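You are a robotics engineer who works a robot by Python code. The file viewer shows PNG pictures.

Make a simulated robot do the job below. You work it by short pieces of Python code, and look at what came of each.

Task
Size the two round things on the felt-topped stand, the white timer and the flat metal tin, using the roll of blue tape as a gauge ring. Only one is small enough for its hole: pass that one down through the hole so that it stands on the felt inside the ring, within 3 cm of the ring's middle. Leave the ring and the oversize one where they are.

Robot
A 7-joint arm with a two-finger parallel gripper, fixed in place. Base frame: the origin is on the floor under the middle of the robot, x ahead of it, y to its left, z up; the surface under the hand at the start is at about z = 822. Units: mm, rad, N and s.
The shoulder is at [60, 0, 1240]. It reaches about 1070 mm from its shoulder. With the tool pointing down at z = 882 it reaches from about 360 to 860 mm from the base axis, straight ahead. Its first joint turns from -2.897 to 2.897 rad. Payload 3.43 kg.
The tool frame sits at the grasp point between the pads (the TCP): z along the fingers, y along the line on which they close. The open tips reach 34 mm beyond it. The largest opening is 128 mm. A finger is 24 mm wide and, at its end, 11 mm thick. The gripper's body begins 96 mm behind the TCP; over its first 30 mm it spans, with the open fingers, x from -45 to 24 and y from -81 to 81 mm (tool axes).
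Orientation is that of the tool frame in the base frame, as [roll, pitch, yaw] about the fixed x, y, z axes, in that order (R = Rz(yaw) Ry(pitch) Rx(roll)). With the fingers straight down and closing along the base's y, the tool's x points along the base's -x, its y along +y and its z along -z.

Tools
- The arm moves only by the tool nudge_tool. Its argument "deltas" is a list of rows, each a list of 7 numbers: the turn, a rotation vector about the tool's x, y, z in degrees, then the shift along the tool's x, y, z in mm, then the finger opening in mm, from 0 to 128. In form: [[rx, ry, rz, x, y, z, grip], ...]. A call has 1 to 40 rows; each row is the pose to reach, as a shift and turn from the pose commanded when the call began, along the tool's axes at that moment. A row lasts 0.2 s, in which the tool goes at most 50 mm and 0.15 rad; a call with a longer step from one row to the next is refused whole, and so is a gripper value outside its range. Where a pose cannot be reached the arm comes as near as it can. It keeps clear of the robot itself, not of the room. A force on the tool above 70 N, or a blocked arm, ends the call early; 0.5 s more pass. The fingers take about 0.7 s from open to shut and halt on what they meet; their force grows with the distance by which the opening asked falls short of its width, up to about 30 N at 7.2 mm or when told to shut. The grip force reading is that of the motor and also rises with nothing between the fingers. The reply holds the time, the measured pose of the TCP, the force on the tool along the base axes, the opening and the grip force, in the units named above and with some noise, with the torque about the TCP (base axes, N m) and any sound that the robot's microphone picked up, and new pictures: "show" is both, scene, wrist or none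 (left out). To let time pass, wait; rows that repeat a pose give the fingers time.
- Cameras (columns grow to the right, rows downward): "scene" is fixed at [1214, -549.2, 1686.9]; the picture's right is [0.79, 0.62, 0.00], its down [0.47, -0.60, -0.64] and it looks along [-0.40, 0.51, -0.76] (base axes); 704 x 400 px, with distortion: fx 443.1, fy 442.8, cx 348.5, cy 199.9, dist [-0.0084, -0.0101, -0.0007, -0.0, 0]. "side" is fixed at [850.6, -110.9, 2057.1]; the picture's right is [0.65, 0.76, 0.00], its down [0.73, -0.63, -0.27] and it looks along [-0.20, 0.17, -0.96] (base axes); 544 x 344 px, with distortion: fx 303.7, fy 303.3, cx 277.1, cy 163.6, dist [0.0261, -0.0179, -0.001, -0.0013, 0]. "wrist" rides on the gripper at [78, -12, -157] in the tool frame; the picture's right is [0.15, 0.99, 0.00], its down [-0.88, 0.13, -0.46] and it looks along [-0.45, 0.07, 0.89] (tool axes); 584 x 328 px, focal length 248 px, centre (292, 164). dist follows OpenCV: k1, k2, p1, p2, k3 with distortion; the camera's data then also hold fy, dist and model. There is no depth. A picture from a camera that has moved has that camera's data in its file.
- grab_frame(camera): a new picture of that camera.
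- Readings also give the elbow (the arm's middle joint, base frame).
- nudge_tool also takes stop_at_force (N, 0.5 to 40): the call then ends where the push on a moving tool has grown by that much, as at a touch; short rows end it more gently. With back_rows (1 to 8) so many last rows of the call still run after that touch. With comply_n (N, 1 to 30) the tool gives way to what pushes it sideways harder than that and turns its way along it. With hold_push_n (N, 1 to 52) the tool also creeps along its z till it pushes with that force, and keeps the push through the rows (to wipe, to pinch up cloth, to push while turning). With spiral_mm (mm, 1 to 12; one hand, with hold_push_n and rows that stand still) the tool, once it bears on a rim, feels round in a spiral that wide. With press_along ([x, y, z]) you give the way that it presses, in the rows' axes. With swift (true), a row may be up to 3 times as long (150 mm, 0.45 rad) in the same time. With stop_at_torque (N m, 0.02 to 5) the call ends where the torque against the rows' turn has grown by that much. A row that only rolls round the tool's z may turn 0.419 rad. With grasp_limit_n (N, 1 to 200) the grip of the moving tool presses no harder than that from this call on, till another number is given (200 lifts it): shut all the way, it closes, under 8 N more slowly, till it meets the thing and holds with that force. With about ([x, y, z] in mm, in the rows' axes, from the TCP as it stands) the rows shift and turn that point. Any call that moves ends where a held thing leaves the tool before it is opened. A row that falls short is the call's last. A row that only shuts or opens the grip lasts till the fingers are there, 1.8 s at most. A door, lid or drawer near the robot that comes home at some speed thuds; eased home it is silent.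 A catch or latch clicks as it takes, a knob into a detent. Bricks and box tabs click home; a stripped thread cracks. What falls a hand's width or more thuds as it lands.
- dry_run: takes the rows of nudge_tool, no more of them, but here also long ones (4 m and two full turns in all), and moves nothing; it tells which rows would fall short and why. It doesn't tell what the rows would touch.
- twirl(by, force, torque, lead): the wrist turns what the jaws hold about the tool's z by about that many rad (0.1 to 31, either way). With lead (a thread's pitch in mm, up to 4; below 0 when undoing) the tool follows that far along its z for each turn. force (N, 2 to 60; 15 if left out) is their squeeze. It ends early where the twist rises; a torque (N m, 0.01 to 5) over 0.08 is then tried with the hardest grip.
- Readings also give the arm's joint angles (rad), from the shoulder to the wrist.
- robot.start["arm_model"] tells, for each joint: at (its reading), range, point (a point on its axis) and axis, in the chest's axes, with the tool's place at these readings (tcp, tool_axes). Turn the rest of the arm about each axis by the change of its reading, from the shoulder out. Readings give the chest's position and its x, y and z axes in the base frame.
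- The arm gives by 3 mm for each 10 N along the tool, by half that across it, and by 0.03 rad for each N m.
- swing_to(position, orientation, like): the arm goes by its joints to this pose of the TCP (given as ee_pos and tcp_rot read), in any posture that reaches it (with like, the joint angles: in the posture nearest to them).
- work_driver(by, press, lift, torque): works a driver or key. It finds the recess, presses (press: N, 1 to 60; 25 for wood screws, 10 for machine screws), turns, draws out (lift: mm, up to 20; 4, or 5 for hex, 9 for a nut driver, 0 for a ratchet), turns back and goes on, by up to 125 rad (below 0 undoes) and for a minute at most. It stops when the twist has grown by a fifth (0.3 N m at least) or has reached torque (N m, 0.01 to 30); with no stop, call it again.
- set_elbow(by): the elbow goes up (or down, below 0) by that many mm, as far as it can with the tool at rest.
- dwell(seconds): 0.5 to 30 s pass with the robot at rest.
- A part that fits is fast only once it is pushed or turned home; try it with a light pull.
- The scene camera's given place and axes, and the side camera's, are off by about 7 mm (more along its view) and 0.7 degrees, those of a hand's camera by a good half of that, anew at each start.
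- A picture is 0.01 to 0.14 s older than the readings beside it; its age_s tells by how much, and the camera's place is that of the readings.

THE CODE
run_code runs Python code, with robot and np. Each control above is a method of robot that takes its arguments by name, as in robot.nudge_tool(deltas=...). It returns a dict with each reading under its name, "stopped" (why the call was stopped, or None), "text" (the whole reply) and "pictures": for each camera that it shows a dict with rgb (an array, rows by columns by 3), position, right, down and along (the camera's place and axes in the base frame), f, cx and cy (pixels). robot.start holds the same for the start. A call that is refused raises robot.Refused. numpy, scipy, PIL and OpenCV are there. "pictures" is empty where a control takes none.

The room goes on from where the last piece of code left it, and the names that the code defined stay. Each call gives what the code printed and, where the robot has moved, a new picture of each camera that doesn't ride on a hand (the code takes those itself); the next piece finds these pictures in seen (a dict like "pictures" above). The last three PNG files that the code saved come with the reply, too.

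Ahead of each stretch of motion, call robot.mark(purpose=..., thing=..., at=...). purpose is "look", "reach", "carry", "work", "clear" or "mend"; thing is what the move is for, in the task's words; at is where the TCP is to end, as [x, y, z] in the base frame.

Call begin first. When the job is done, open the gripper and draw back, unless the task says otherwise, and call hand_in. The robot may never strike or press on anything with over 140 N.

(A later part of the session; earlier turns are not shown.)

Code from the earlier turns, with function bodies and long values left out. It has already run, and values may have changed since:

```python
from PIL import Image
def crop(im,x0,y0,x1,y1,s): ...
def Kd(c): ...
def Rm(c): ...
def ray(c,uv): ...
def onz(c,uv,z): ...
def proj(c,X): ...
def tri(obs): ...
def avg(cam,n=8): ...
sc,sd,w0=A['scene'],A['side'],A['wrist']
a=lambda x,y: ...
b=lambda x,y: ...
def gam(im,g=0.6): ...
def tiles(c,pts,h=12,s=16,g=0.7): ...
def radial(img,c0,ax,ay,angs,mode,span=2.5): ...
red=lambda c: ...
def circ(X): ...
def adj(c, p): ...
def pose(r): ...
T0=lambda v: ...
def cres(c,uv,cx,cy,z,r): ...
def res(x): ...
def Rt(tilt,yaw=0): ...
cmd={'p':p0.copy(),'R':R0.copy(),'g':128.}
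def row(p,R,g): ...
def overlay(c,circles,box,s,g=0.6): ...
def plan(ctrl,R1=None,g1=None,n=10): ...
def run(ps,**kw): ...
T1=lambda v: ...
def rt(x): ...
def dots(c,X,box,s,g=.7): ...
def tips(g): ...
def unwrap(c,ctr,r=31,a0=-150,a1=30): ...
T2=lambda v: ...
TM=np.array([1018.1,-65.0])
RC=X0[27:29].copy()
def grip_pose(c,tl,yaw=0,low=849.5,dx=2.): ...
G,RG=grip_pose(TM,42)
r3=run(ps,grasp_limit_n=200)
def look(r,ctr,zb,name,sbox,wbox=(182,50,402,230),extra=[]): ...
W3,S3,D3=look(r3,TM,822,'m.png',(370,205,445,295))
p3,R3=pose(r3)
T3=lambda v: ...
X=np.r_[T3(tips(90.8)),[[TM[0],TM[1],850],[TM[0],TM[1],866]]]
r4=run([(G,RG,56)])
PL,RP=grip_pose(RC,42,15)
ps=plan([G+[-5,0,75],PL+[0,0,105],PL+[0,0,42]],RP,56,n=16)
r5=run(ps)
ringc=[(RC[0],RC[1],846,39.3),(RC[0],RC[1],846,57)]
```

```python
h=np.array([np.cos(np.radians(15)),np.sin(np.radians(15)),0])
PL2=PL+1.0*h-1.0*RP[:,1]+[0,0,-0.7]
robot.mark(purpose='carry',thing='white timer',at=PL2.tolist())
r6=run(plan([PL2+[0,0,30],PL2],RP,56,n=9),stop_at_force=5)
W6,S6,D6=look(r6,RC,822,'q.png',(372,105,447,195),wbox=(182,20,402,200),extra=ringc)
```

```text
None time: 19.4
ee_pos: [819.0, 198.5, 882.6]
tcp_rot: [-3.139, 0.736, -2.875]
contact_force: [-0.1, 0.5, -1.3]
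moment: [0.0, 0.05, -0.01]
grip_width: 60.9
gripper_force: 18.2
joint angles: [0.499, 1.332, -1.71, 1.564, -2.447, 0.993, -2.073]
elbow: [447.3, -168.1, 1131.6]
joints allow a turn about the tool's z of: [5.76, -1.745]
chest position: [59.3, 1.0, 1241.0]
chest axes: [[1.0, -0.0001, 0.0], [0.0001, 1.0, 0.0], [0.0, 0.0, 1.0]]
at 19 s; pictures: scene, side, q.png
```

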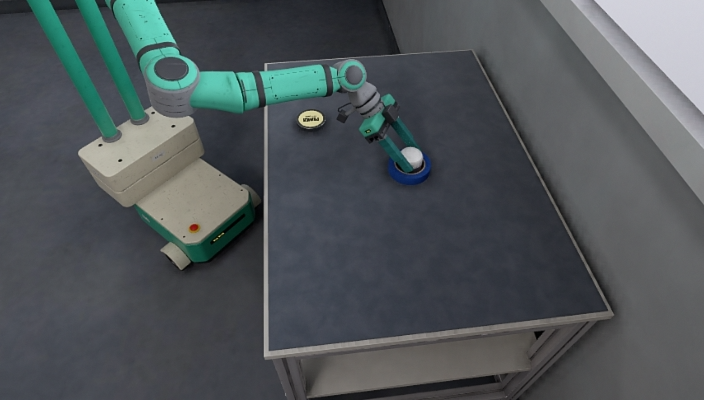

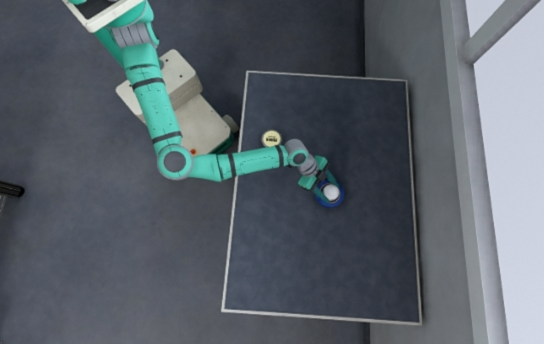

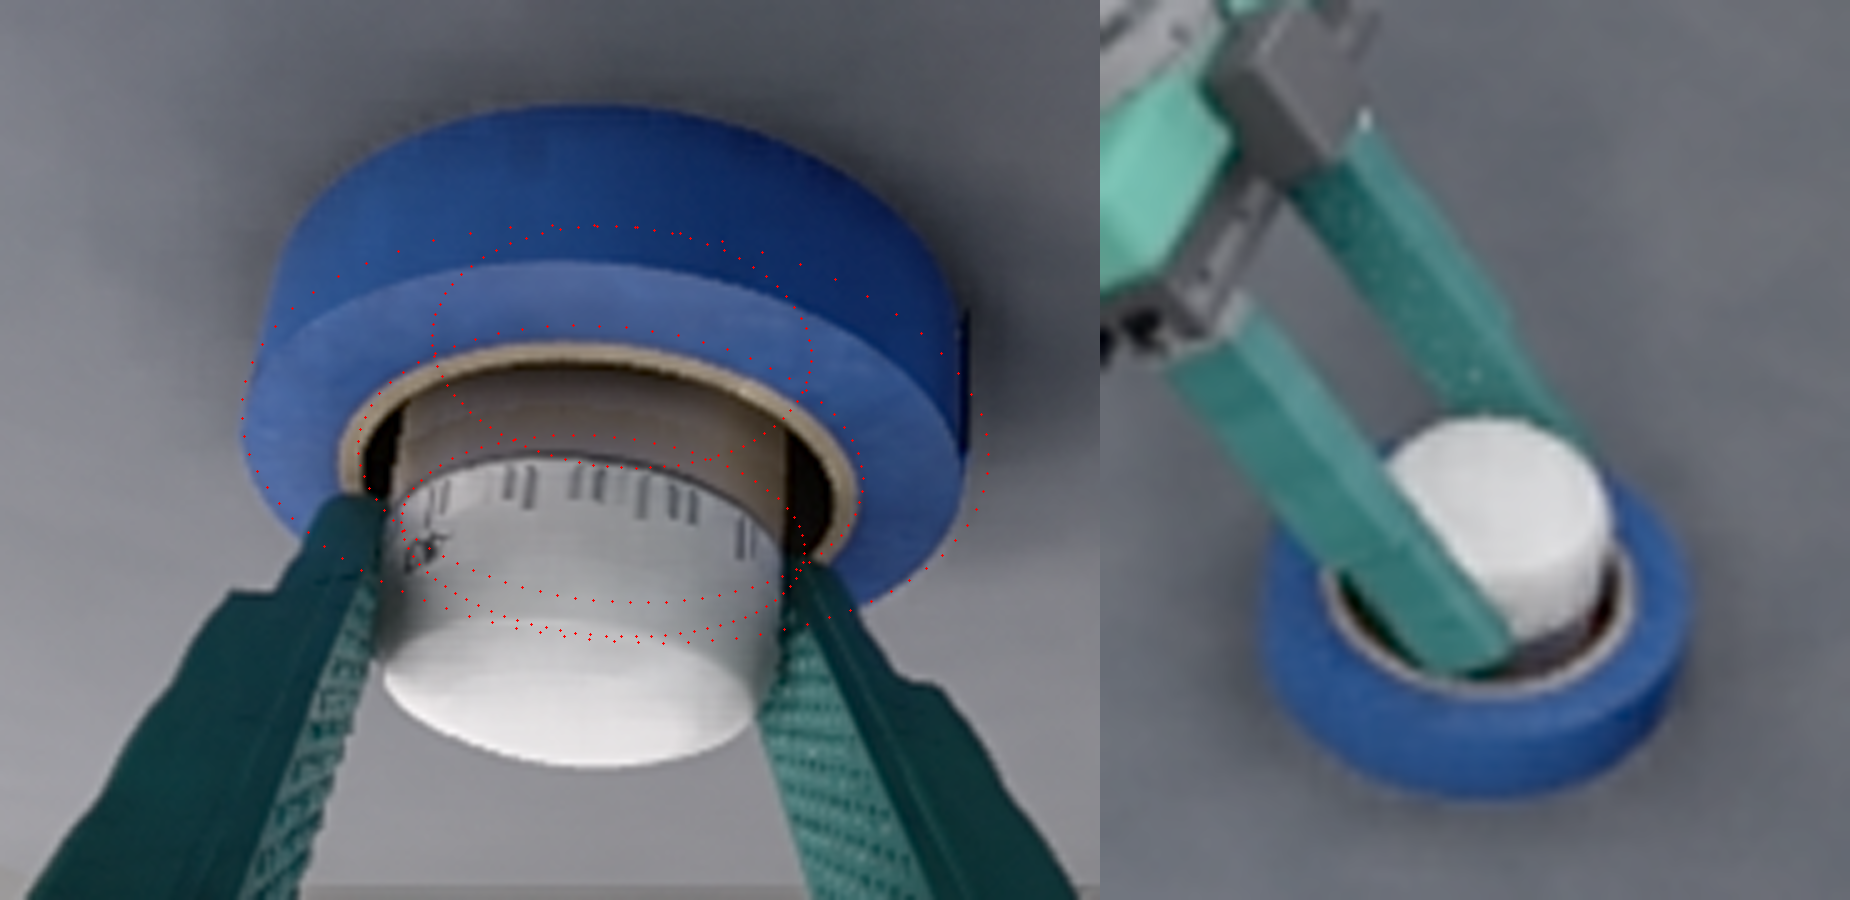

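```python
PL3=PL2+[0,0,-1.5]
robot.mark(purpose='carry',thing='white timer',at=PL3.tolist())
r7=run([(PL3,RP,56)],stop_at_force=4)
here=cmd['p'].copy(); end=here-55*h+[0,0,130]
robot.mark(purpose='clear',thing='white timer',at=end.tolist())
ps=[(here,RP,84)]+[(p,R,84) for p,R,_ in plan([here-10*h+[0,0,55],end],RP,84,n=8)]
r8=run(ps)
W8,S8,D8=look(r8,RC,822,'r.png',(372,105,447,195),wbox=(182,0,402,180),extra=ringc)
Image.fromarray(np.hstack([crop(gam(sd['rgbf']),250,118,355,218,8),crop(gam(D8['rgbf']),250,118,355,218,8)])).save('s.png')
Image.fromarray(np.vstack([crop(gam(sc['rgbf']),280,100,445,195,7),crop(gam(S8['rgbf']),280,100,445,195,7)])).save('t.png')
```

```text
None time: 19.9
ee_pos: [819.1, 198.6, 882.2]
tcp_rot: [-3.14, 0.738, -2.876]
contact_force: [0.5, 0.4, 1.9]
moment: [0.1, -0.04, 0.0]
grip_width: 60.9
gripper_force: 18.1
joint angles: [0.501, 1.33, -1.71, 1.564, -2.45, 0.991, -2.072]
elbow: [449.5, -168.8, 1129.2]
joints allow a turn about the tool's z of: [5.76, -1.745]
chest position: [59.2, 0.9, 1241.0]
chest axes: [[1.0, -0.0001, 0.0001], [0.0001, 1.0, 0.0], [-0.0001, 0.0, 1.0]]
None time: 22.3
ee_pos: [765.1, 182.1, 1011.6]
tcp_rot: [-3.141, 0.74, -2.876]
contact_force: [0.0, 0.3, 0.5]
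moment: [-0.02, 0.03, 0.0]
grip_width: 84.2
gripper_force: 0.0
joint angles: [0.604, 1.485, -1.599, 1.843, -2.307, 1.182, -2.032]
elbow: [434.8, -214.8, 1201.7]
joints allow a turn about the tool's z of: [5.76, -1.396]
chest position: [59.2, 0.9, 1241.0]
chest axes: [[1.0, -0.0001, 0.0001], [0.0001, 1.0, 0.0], [-0.0001, 0.0, 1.0]]
at 22 s; pictures: scene, side, r.png, s.png, t.png
```

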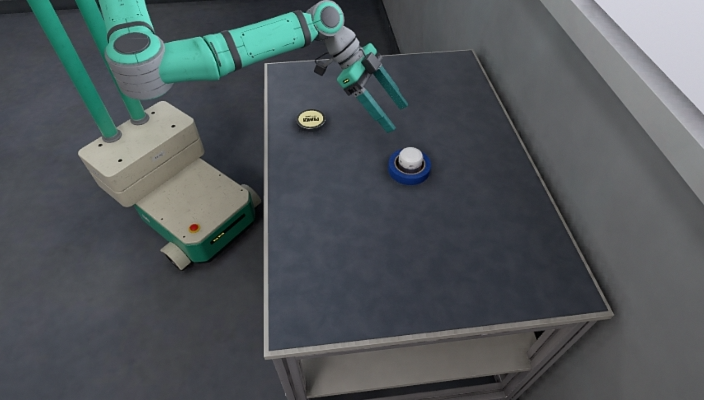

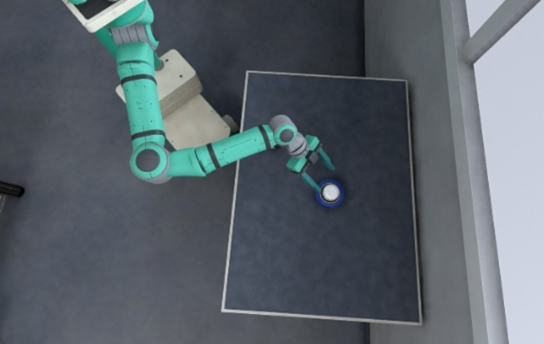

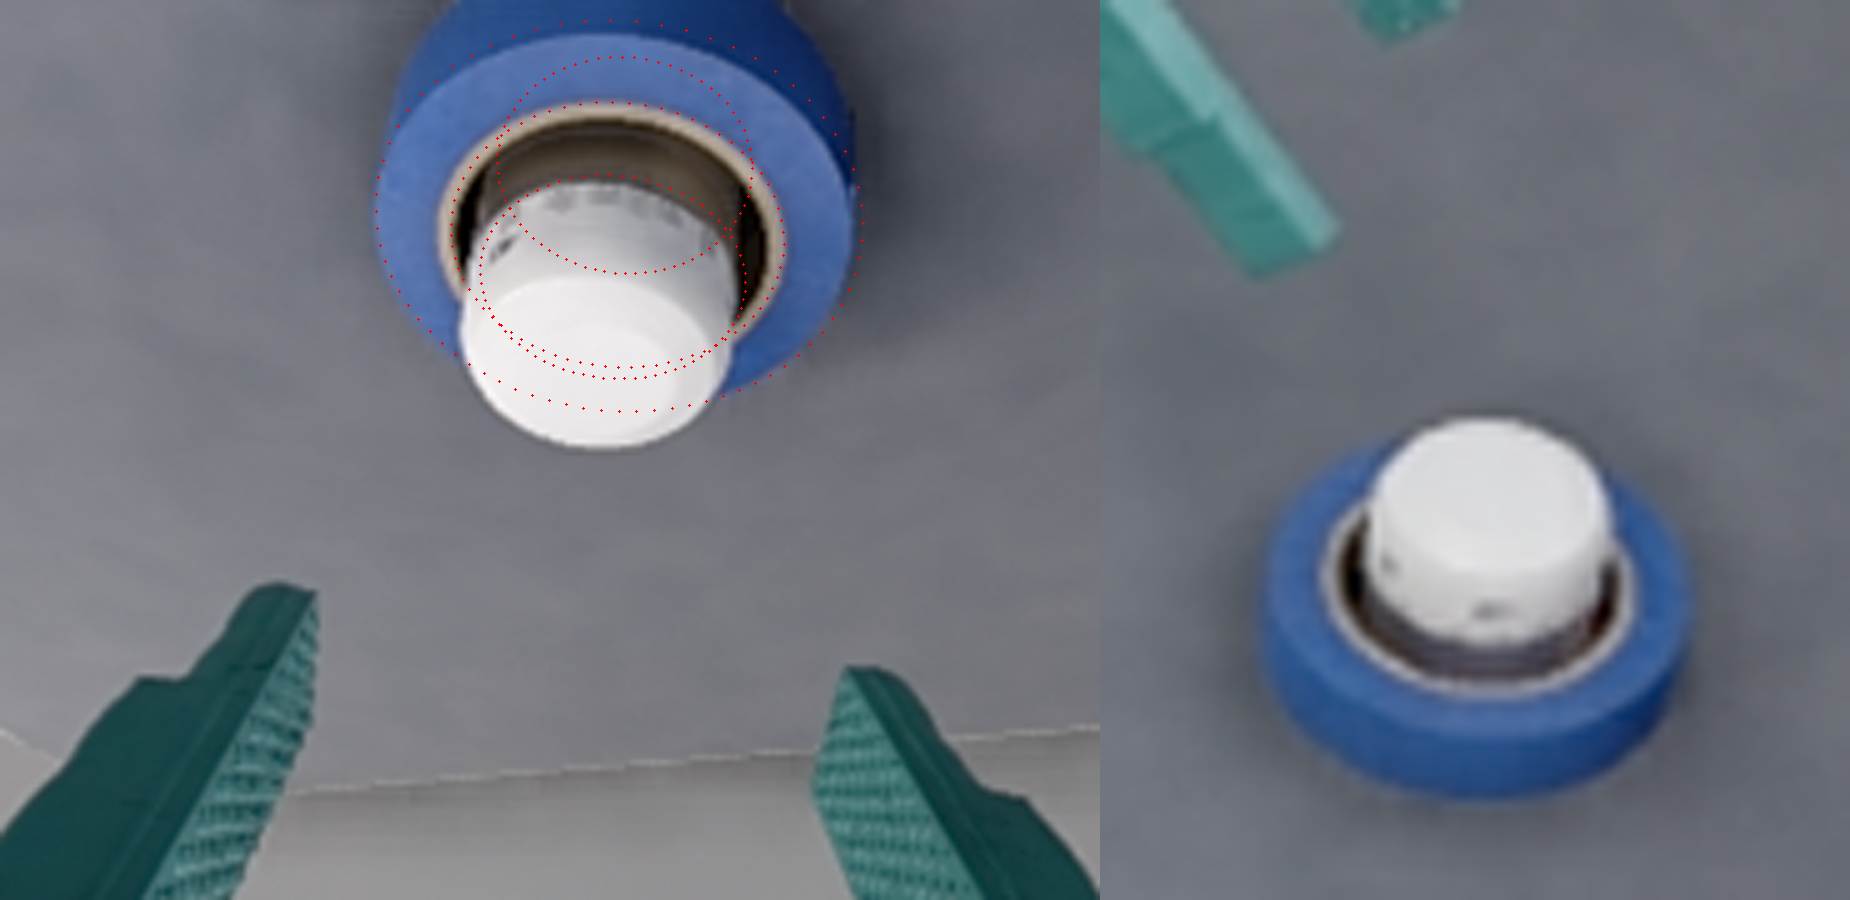

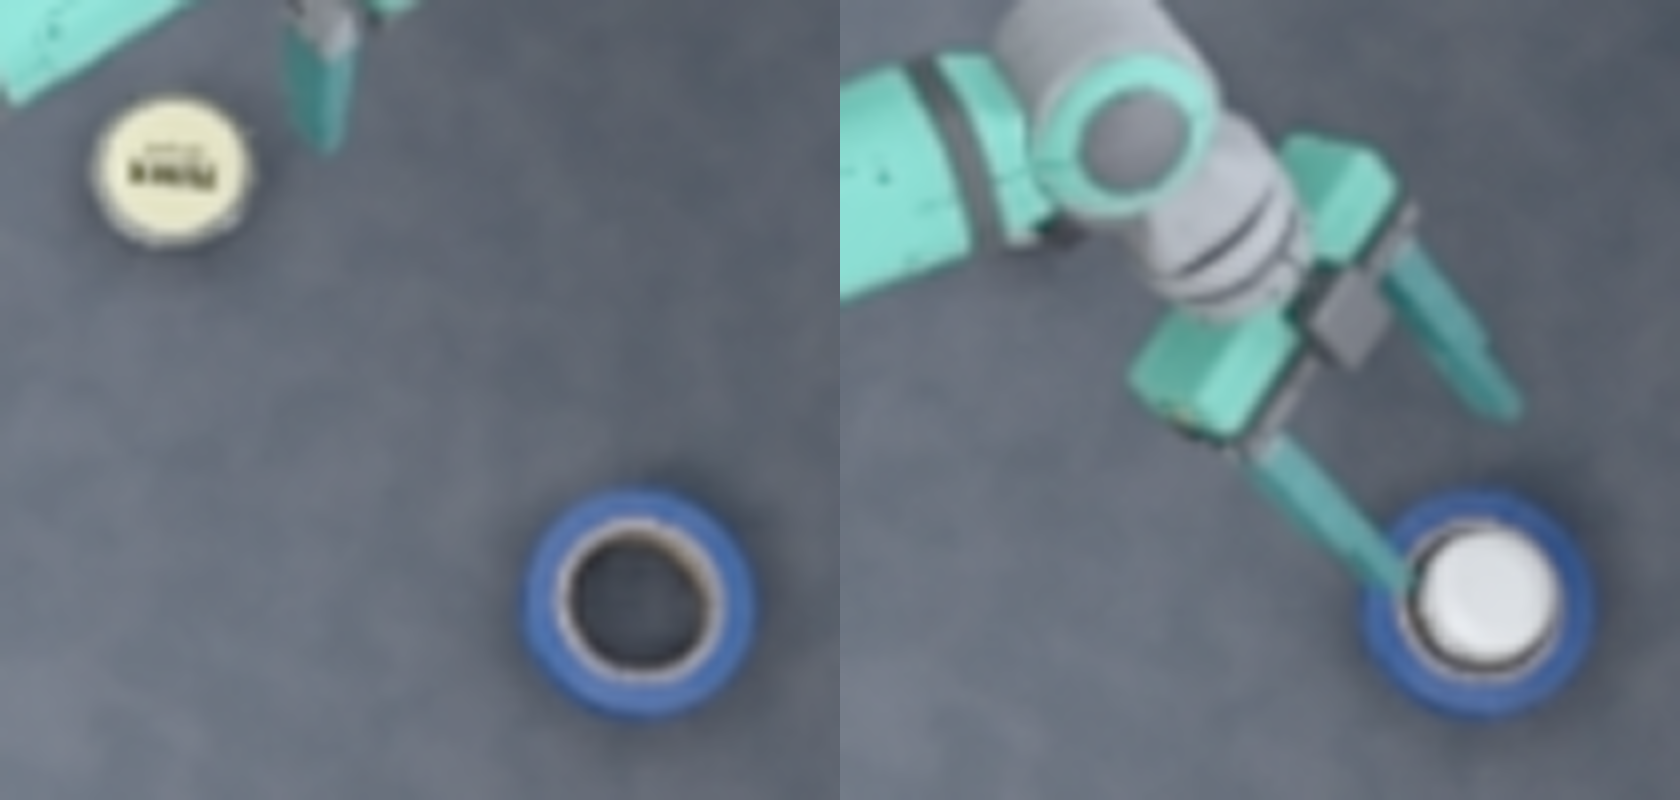

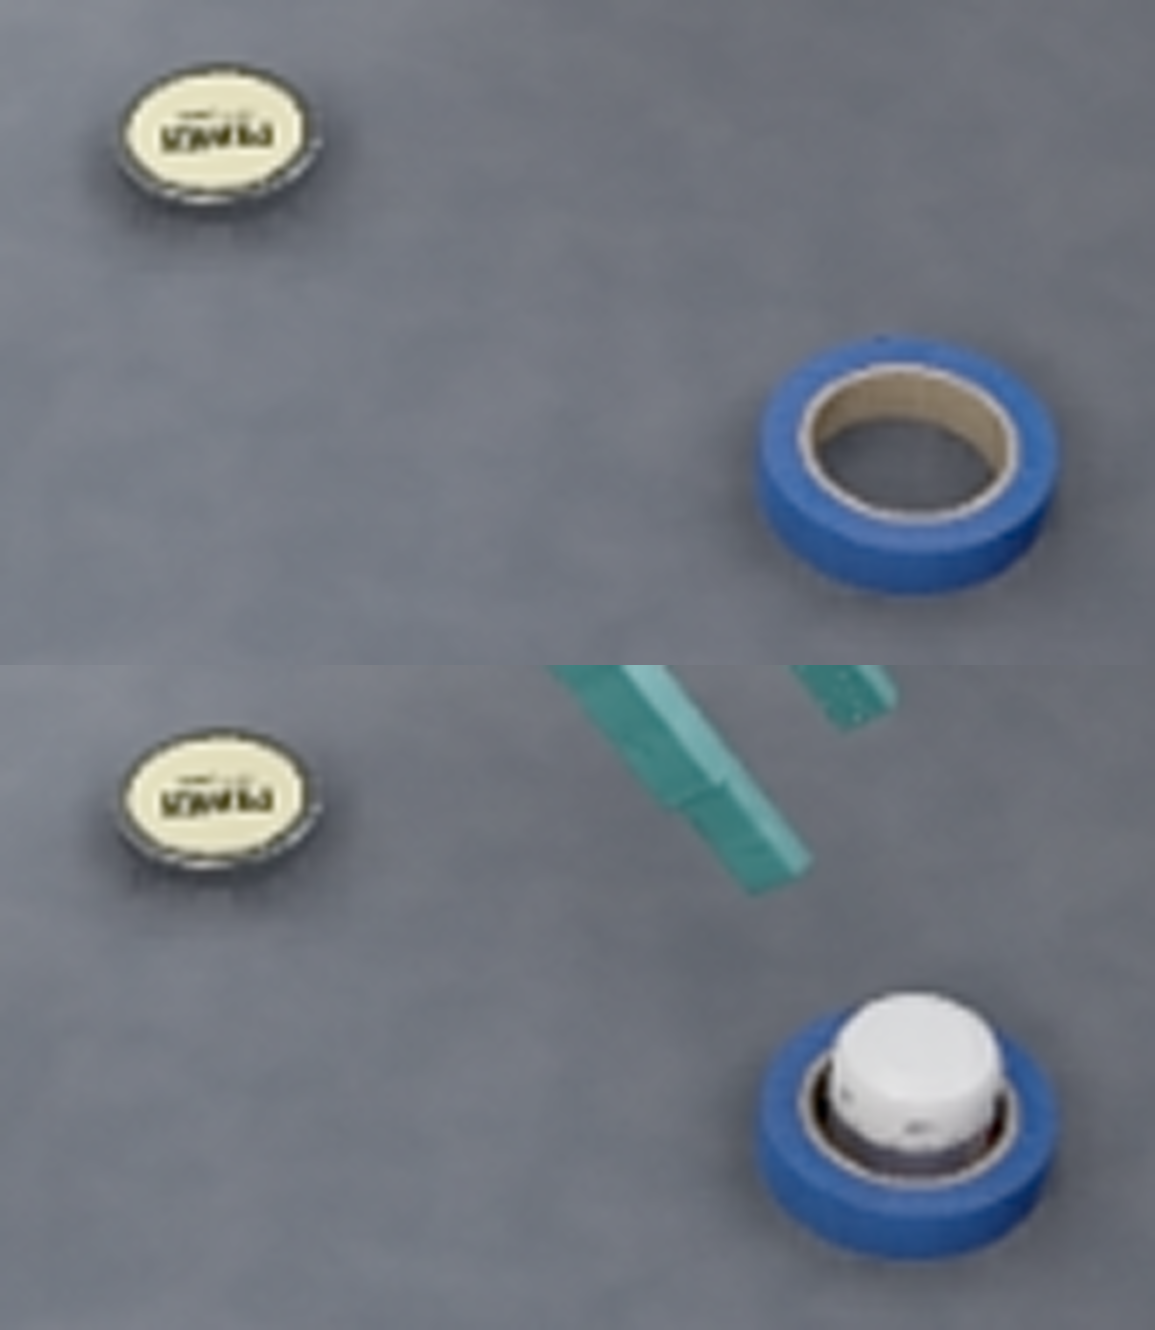

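Request:
hand_in()

```text
Handed in.
```

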